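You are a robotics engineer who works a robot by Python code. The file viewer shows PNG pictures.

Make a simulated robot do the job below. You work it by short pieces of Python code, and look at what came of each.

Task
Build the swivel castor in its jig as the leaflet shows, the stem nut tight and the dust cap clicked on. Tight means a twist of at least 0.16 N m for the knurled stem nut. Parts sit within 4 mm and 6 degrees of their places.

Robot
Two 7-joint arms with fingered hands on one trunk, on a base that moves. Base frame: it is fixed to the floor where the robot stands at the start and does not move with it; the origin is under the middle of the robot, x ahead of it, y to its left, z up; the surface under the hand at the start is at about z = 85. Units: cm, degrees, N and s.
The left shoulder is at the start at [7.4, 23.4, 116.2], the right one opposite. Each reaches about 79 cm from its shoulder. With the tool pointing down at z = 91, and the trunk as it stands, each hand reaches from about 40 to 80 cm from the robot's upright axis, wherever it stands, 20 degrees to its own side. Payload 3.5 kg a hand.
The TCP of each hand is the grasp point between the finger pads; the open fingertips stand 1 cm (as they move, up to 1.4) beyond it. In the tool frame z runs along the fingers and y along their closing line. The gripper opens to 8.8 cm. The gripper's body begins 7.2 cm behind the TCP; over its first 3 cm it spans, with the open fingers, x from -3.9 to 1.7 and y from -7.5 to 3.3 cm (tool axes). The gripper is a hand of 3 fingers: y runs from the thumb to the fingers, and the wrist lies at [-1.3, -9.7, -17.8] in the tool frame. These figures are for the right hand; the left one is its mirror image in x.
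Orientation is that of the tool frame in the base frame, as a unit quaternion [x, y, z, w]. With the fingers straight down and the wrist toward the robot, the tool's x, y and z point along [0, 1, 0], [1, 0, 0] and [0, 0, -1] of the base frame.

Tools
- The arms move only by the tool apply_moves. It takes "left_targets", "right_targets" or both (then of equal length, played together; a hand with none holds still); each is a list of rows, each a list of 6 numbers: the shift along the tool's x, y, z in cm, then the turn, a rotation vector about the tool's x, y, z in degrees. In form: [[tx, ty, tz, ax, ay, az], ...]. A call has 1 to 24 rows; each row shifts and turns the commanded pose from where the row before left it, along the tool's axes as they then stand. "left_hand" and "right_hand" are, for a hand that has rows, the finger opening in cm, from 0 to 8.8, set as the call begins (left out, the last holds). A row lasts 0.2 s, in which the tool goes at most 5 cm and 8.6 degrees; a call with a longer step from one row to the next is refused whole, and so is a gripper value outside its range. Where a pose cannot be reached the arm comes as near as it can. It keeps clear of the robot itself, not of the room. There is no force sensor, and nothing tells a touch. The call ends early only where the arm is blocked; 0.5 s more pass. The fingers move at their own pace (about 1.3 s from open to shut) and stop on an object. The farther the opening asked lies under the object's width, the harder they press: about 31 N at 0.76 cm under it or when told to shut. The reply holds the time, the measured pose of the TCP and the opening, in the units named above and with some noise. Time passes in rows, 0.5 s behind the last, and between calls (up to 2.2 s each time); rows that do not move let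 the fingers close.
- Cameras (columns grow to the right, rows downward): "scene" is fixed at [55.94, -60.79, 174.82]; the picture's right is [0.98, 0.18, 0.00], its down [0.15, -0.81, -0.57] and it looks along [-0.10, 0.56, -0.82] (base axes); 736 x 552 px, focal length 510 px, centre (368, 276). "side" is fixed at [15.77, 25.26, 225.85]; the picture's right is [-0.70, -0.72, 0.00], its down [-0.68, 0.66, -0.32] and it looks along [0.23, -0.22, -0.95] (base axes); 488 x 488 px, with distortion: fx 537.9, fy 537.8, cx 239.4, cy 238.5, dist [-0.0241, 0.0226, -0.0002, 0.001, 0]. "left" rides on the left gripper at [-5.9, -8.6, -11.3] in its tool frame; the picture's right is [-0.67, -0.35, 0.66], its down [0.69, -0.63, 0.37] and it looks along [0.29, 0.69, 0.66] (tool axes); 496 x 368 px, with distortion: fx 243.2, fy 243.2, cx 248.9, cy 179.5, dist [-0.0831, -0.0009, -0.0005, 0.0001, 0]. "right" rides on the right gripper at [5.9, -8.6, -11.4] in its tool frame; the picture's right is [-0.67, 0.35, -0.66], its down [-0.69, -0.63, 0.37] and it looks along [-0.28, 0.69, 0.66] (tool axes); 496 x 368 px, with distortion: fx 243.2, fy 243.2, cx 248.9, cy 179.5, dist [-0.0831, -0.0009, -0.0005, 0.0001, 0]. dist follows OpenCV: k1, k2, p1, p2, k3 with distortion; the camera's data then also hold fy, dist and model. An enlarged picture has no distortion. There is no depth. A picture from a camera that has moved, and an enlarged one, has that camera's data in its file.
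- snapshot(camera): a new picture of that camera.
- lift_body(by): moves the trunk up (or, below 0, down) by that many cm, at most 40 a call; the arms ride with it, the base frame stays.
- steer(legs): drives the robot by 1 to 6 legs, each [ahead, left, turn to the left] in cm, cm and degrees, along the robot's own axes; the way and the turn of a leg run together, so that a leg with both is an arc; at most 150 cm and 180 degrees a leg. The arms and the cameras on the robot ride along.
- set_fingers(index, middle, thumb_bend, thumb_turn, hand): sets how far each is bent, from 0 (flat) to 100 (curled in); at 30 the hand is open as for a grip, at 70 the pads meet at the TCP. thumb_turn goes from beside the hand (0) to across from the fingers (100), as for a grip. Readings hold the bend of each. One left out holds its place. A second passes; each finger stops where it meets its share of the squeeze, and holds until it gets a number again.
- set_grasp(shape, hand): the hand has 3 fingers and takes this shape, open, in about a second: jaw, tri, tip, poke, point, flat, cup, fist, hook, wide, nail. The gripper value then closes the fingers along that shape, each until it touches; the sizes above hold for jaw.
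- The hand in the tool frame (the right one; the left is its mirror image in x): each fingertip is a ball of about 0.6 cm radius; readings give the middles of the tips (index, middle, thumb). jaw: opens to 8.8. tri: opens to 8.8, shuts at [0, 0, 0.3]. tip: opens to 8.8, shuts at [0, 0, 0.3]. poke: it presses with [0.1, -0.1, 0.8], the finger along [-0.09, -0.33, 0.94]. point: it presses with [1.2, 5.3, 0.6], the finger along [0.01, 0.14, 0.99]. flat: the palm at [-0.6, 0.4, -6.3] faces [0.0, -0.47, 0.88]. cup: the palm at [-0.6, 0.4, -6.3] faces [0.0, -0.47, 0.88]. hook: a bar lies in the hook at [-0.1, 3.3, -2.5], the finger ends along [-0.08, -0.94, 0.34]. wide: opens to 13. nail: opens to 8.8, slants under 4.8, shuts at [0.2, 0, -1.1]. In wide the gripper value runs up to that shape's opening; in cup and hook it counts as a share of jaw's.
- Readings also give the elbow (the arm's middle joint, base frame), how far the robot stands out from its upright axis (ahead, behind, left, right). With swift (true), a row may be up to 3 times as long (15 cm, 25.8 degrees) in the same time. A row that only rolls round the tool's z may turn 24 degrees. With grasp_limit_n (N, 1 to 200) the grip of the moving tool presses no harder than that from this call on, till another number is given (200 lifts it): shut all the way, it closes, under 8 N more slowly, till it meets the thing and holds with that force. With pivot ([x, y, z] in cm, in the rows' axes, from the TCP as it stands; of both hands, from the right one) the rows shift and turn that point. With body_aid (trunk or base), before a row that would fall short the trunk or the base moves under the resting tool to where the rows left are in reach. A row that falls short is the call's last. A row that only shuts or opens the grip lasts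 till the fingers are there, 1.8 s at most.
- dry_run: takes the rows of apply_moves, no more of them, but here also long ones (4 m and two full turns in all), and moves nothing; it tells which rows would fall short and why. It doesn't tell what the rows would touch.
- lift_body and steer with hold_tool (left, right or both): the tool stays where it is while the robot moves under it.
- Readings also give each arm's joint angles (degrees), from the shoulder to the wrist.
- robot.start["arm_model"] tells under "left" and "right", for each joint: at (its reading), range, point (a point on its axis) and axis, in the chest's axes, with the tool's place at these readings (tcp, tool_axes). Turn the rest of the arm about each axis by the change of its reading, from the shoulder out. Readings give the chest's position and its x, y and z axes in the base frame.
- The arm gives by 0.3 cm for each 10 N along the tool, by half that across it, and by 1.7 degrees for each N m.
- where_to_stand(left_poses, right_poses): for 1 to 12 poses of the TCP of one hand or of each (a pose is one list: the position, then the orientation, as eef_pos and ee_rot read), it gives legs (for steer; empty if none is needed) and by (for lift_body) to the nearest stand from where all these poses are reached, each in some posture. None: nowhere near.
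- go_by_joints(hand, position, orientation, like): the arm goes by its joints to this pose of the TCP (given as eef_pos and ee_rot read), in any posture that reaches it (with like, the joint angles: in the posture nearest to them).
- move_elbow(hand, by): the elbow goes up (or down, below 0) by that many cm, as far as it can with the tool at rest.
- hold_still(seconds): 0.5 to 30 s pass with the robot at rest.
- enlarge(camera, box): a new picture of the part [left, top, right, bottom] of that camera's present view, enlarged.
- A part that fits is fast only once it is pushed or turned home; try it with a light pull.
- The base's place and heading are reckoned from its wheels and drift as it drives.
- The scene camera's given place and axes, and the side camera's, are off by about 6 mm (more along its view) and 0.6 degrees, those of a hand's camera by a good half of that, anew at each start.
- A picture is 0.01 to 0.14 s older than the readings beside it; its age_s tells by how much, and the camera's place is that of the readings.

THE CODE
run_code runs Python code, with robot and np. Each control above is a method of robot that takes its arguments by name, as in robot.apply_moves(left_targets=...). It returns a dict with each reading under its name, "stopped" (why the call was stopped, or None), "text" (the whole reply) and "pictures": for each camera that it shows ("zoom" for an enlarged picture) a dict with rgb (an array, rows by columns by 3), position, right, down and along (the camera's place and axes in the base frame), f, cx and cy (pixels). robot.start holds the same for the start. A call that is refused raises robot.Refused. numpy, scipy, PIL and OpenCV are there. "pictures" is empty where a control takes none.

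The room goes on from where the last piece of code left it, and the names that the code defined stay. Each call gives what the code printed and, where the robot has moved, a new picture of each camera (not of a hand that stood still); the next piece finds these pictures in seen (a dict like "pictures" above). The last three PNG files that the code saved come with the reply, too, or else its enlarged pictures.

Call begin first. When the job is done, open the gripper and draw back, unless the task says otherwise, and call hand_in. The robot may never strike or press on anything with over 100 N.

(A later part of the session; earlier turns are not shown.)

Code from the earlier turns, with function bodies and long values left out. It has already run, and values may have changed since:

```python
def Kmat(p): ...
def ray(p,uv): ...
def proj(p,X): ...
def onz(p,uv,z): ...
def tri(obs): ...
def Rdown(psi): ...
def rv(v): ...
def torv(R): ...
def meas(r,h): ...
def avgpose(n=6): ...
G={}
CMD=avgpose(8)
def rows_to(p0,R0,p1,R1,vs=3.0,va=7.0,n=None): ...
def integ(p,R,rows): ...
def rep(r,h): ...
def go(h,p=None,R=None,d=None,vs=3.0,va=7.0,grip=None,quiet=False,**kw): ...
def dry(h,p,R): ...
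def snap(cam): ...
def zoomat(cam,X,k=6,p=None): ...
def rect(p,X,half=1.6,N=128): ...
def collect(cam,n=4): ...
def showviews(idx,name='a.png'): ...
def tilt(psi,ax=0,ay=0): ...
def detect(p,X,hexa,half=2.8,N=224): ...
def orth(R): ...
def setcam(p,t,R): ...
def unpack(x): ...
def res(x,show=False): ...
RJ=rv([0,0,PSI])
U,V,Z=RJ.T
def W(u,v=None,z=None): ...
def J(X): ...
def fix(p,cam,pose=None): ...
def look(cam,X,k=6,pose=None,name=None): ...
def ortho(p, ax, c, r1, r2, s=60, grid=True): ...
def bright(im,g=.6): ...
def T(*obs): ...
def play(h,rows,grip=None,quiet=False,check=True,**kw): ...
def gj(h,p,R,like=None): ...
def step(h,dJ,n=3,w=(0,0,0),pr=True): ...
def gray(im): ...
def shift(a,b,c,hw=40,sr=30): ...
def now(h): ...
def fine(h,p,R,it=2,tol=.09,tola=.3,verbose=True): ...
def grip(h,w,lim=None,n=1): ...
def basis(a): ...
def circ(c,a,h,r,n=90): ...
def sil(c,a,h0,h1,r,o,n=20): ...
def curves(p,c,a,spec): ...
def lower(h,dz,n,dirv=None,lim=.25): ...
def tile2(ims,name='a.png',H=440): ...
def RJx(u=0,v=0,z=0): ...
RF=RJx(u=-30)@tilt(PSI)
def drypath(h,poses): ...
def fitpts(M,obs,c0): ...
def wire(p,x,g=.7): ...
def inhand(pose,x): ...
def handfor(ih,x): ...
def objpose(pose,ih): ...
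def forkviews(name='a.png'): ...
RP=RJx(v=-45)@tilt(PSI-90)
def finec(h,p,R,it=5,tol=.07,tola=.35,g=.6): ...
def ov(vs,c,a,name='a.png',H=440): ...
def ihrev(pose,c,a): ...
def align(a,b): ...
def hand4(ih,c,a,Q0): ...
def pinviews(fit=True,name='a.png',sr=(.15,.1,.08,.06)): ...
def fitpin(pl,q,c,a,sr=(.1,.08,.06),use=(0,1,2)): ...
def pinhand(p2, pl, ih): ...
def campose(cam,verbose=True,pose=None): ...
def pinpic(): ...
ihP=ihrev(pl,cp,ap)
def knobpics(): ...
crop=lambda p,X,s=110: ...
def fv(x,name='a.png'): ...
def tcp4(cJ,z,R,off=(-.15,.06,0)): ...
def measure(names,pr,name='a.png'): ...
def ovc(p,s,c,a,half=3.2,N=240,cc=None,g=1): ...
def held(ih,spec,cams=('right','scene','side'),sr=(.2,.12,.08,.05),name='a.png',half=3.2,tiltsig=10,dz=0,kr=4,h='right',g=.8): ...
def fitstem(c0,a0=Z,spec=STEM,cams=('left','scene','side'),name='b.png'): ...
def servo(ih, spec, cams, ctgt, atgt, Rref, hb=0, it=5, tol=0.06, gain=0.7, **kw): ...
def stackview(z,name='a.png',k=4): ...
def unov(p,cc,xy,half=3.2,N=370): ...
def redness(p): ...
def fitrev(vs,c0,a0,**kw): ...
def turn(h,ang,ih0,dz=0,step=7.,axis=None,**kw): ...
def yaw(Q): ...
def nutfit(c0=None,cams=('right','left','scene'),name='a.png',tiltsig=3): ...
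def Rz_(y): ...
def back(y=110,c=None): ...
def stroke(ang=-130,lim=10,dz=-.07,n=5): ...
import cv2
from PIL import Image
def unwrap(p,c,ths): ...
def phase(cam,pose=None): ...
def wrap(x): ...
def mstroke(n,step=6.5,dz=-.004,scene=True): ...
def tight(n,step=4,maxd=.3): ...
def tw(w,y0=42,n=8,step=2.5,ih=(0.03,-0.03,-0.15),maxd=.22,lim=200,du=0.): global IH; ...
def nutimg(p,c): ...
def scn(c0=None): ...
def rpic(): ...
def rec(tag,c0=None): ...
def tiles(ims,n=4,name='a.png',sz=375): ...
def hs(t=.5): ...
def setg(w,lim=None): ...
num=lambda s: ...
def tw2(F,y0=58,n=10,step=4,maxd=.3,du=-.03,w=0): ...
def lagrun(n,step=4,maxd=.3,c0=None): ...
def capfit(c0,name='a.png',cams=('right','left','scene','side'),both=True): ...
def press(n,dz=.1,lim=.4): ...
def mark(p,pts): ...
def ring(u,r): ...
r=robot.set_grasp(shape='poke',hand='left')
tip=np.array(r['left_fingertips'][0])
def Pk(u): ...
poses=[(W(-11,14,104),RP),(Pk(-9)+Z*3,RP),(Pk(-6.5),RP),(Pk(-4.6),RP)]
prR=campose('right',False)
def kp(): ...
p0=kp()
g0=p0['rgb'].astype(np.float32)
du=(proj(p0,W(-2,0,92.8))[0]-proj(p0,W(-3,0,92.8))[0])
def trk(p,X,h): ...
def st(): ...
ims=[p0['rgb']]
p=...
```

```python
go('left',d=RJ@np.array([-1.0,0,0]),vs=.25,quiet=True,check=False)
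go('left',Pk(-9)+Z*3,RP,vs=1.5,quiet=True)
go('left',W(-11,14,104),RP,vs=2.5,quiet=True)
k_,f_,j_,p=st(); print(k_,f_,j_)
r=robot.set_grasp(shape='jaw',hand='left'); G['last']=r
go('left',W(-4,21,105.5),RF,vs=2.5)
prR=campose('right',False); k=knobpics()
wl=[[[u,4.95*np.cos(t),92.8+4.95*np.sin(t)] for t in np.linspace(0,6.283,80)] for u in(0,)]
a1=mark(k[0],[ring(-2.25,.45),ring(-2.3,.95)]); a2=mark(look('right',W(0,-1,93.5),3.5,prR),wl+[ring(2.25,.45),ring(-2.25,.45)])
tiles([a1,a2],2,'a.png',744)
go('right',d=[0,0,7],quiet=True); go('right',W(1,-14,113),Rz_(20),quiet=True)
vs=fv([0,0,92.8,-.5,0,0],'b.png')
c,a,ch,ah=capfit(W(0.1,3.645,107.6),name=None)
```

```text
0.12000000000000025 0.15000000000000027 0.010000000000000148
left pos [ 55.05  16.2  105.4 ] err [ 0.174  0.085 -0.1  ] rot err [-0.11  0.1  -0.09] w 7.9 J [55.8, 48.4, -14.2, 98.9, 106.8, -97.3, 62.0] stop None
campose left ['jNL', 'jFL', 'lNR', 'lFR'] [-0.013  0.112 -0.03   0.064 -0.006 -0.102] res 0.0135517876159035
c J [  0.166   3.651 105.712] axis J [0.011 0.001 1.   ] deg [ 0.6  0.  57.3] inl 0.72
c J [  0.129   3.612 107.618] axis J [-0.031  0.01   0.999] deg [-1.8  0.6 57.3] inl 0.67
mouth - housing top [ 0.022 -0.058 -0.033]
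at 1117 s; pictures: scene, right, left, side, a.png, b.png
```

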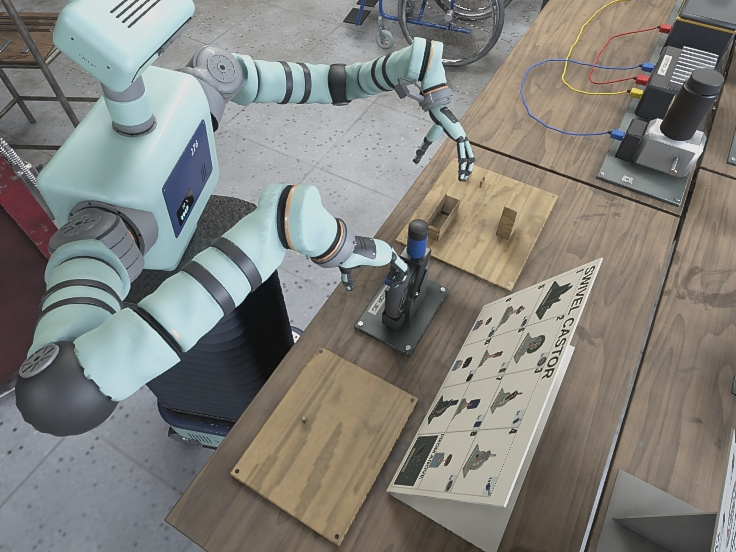

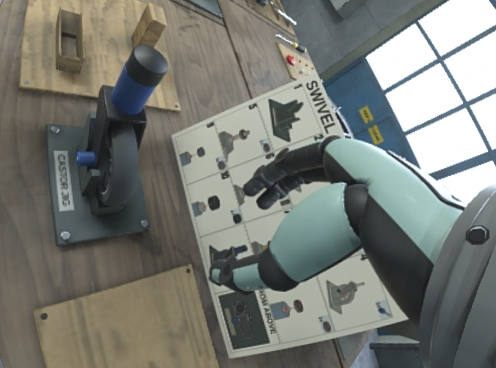

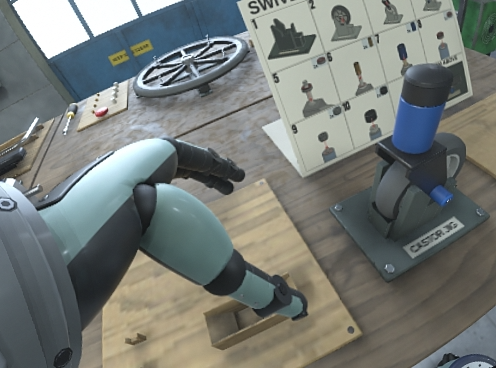

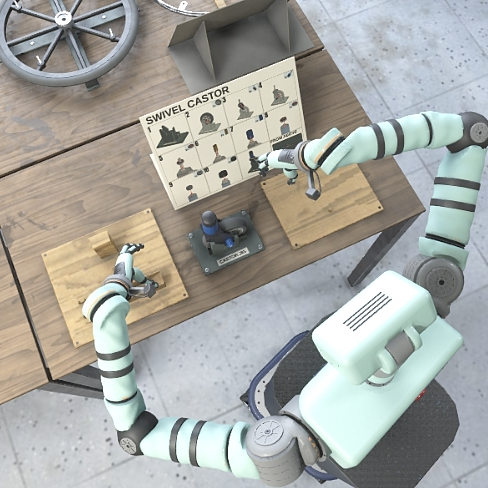

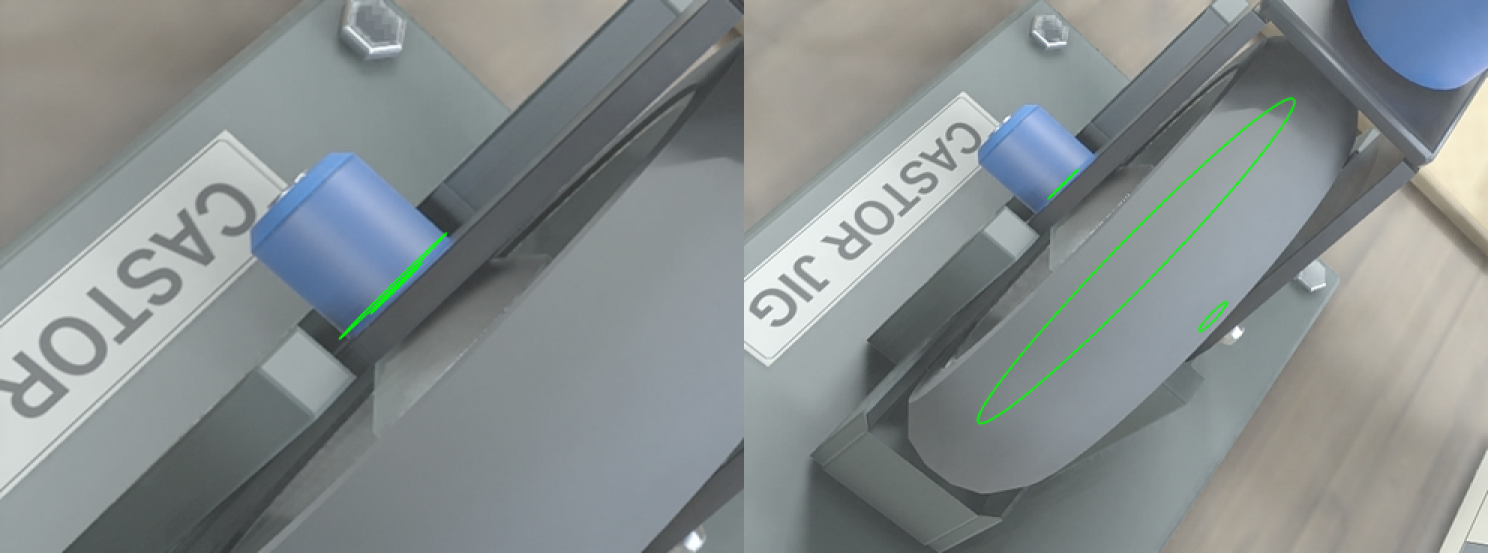

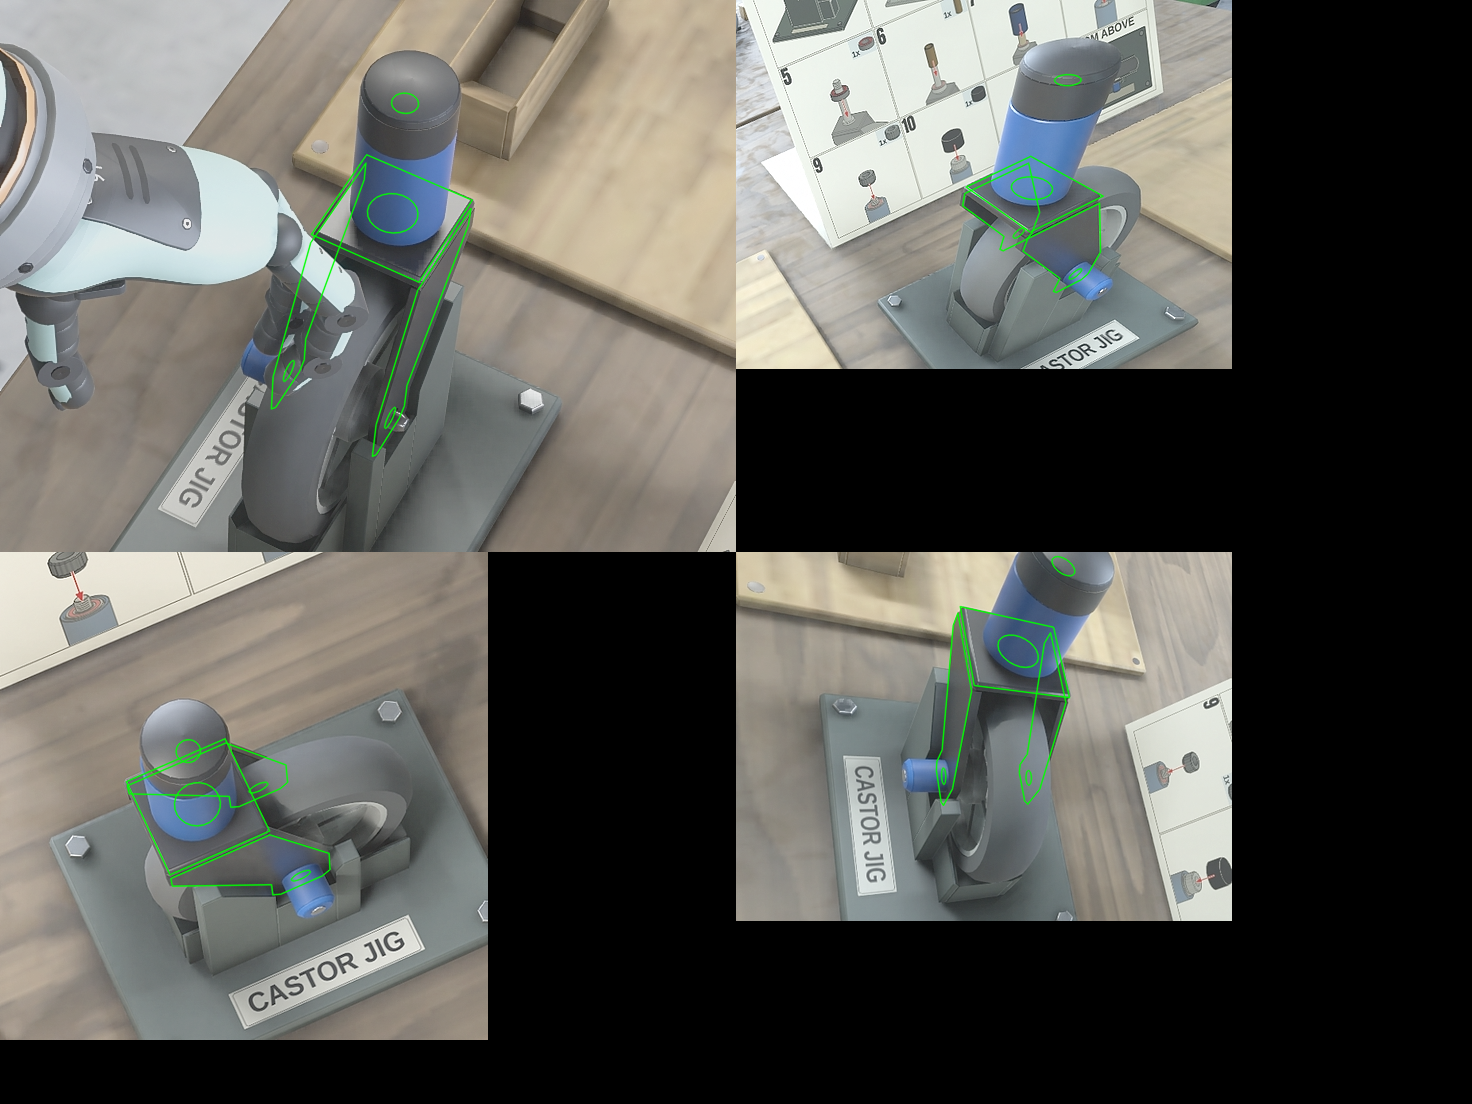

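```python
go('right',W(6.25,-8,111),Rz_(70),quiet=True)
prR=campose('right'); p=look('right',W(0,-.5,94),3.6,prR); print(J(p['position']))
# rectify onto the plane z=94 as seen from the camera, with u running across the picture
us=np.arange(-5.5,5.5,.0125); vs_=np.arange(7,-9,-.02); UU,VV=np.meshgrid(us,vs_)
X=W(np.stack([UU.ravel(),VV.ravel(),np.full(UU.size,93.)],1)); uv=proj(p,X).reshape(*UU.shape,2).astype(np.float32)
im=cv2.remap(bright(p['rgb'],.55),uv[...,0],uv[...,1],cv2.INTER_CUBIC).copy()
for u in(-2.25,0,2.25): x=int((u+5.5)/.0125); cv2.line(im,(x,0),(x,im.shape[0]),(0,255,0),1)
Image.fromarray(im).save('a.png')
```

```text
campose right ['jNL', 'jNR', 'jFR', 'jFL', 'rFL', 'lFR'] [-0.059  0.053  0.076  0.038  0.04  -0.061] res 0.01831438723830914
[ -0.115 -16.678 122.303]
at 1123 s; pictures: scene, right, side, a.png
```

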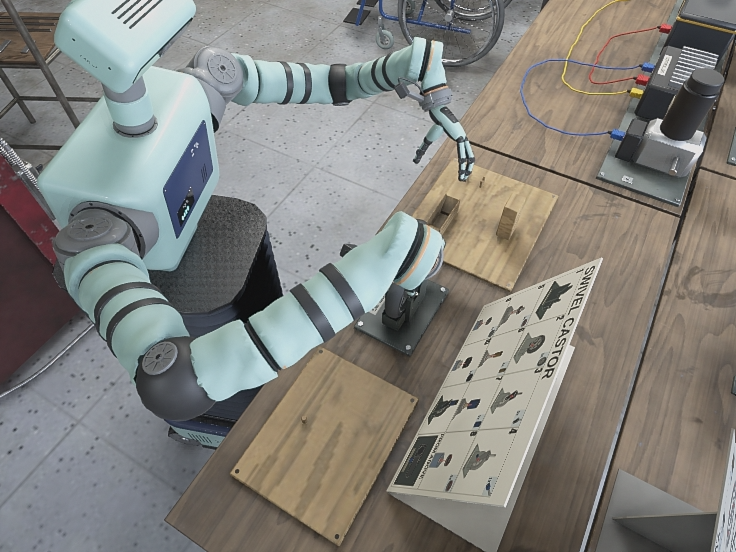

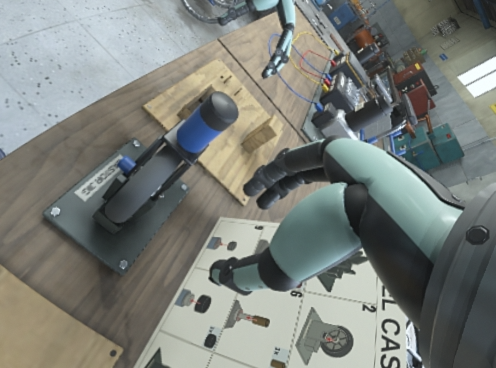

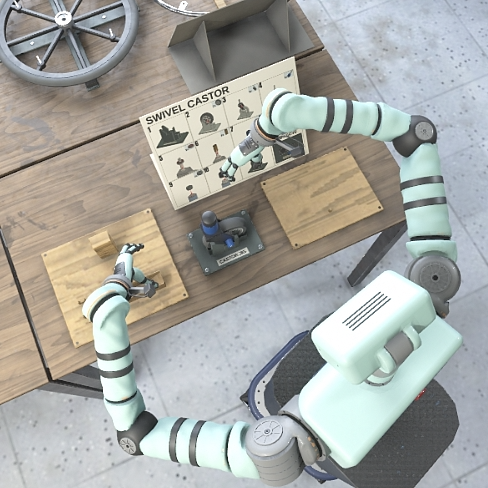

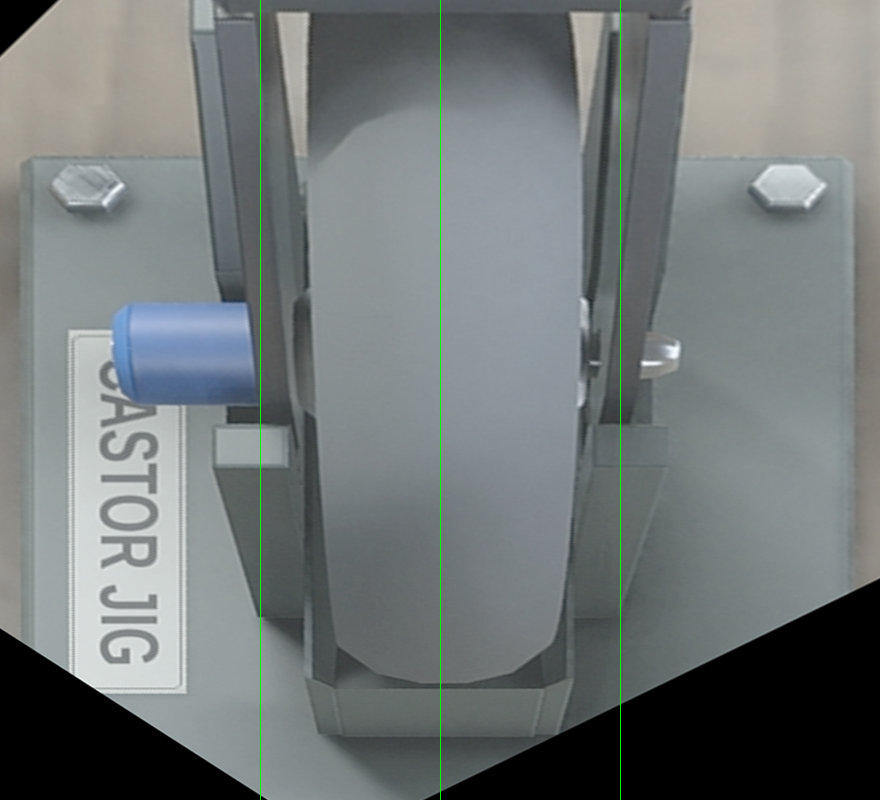

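```python
setg(8.0,200)
go('right',W(1,-16,114),Rz_(30),quiet=True)
go('right',W(-2,-27,112),Rz_(15))
go('left',W(-7,26,109),RF,grip=8.0)
hs(3)
pl=campose('left',False); prR=campose('right',False)
tile2([look('scene',W(0,1.5,99),4),look('side',W(0,1.5,97),6),look('left',W(0,1.5,98),2.2,pl),look('right',W(0,1.5,98),3,prR)],'a.png')
c,a,ch,ah=capfit(W(0.13,3.63,107.6),name=None,cams=('left','scene','side'))
print(G['last']['left_gripper_width'],G['last']['right_gripper_width'])
```

```text
right pos [ 40.51 -29.99 111.79] err [-0.033 -0.251 -0.21 ] rot err [ 0.32  0.04 -0.05] w 8.07 J [106.1, 111.3, -76.5, 132.2, 118.1, -73.9, 54.6] stop None
left pos [ 53.84  21.94 108.98] err [ 0.098  0.106 -0.02 ] rot err [ 0.02 -0.08 -0.06] w 7.76 J [55.3, 56.0, -8.9, 97.0, 117.2, -101.6, 59.4] stop None
c J [  0.149   3.642 105.722] axis J [ 0.01  -0.002  1.   ] deg [ 0.5 -0.1 57.3] inl 0.66
c J [  0.127   3.648 107.594] axis J [-0.024  0.025  0.999] deg [-1.4  1.4 57.3] inl 0.69
mouth - housing top [ 0.025 -0.042 -0.067]
7.76 8.07
at 1134 s; pictures: scene, right, left, side, a.png
```

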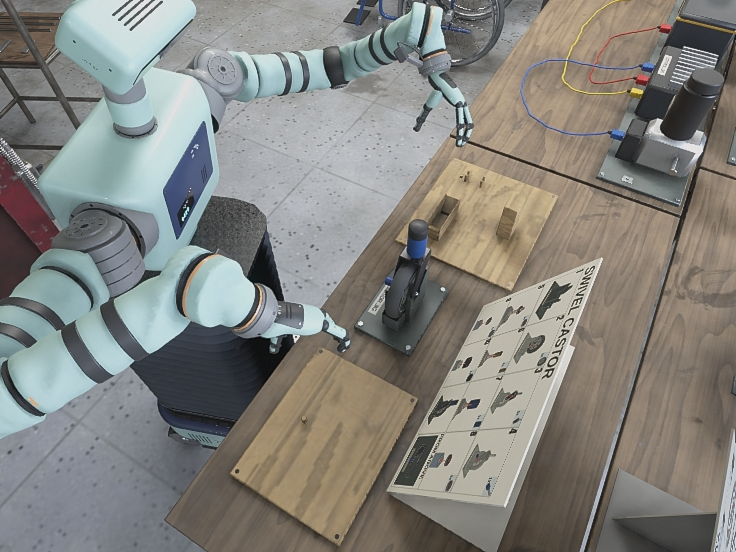

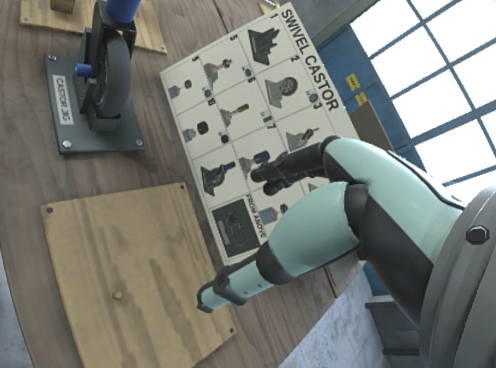

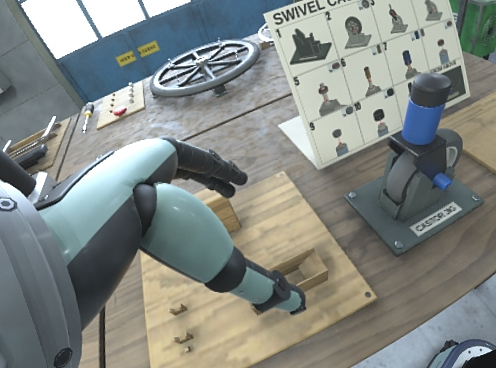

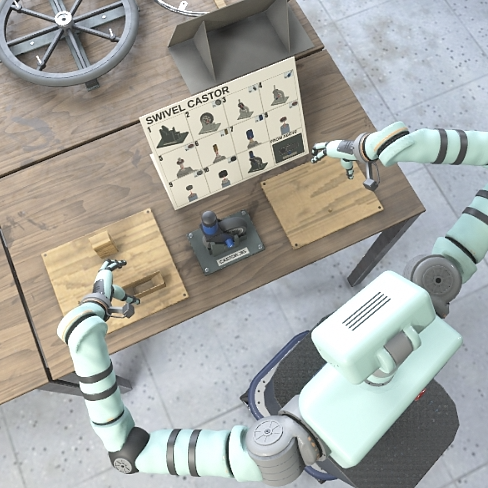

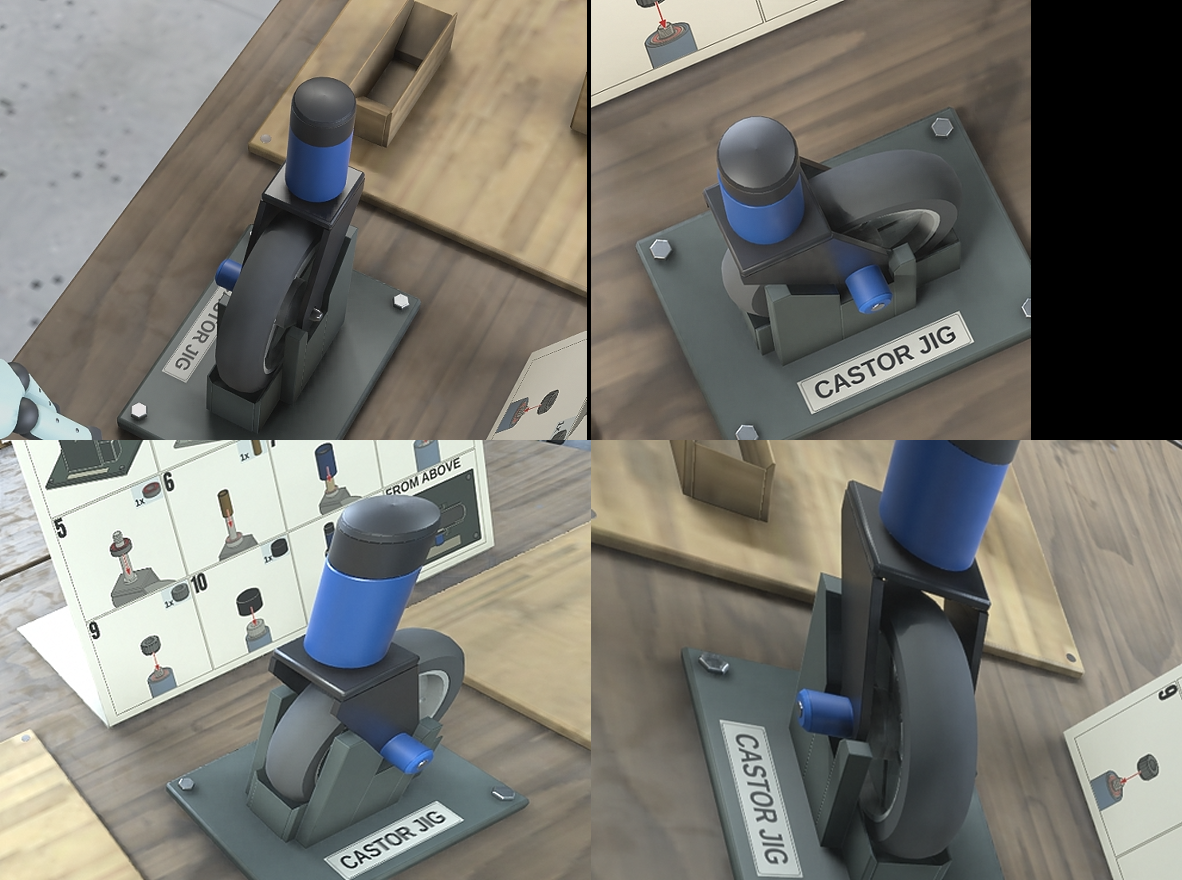

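Request:
hand_in()

```text
Handed in.
```

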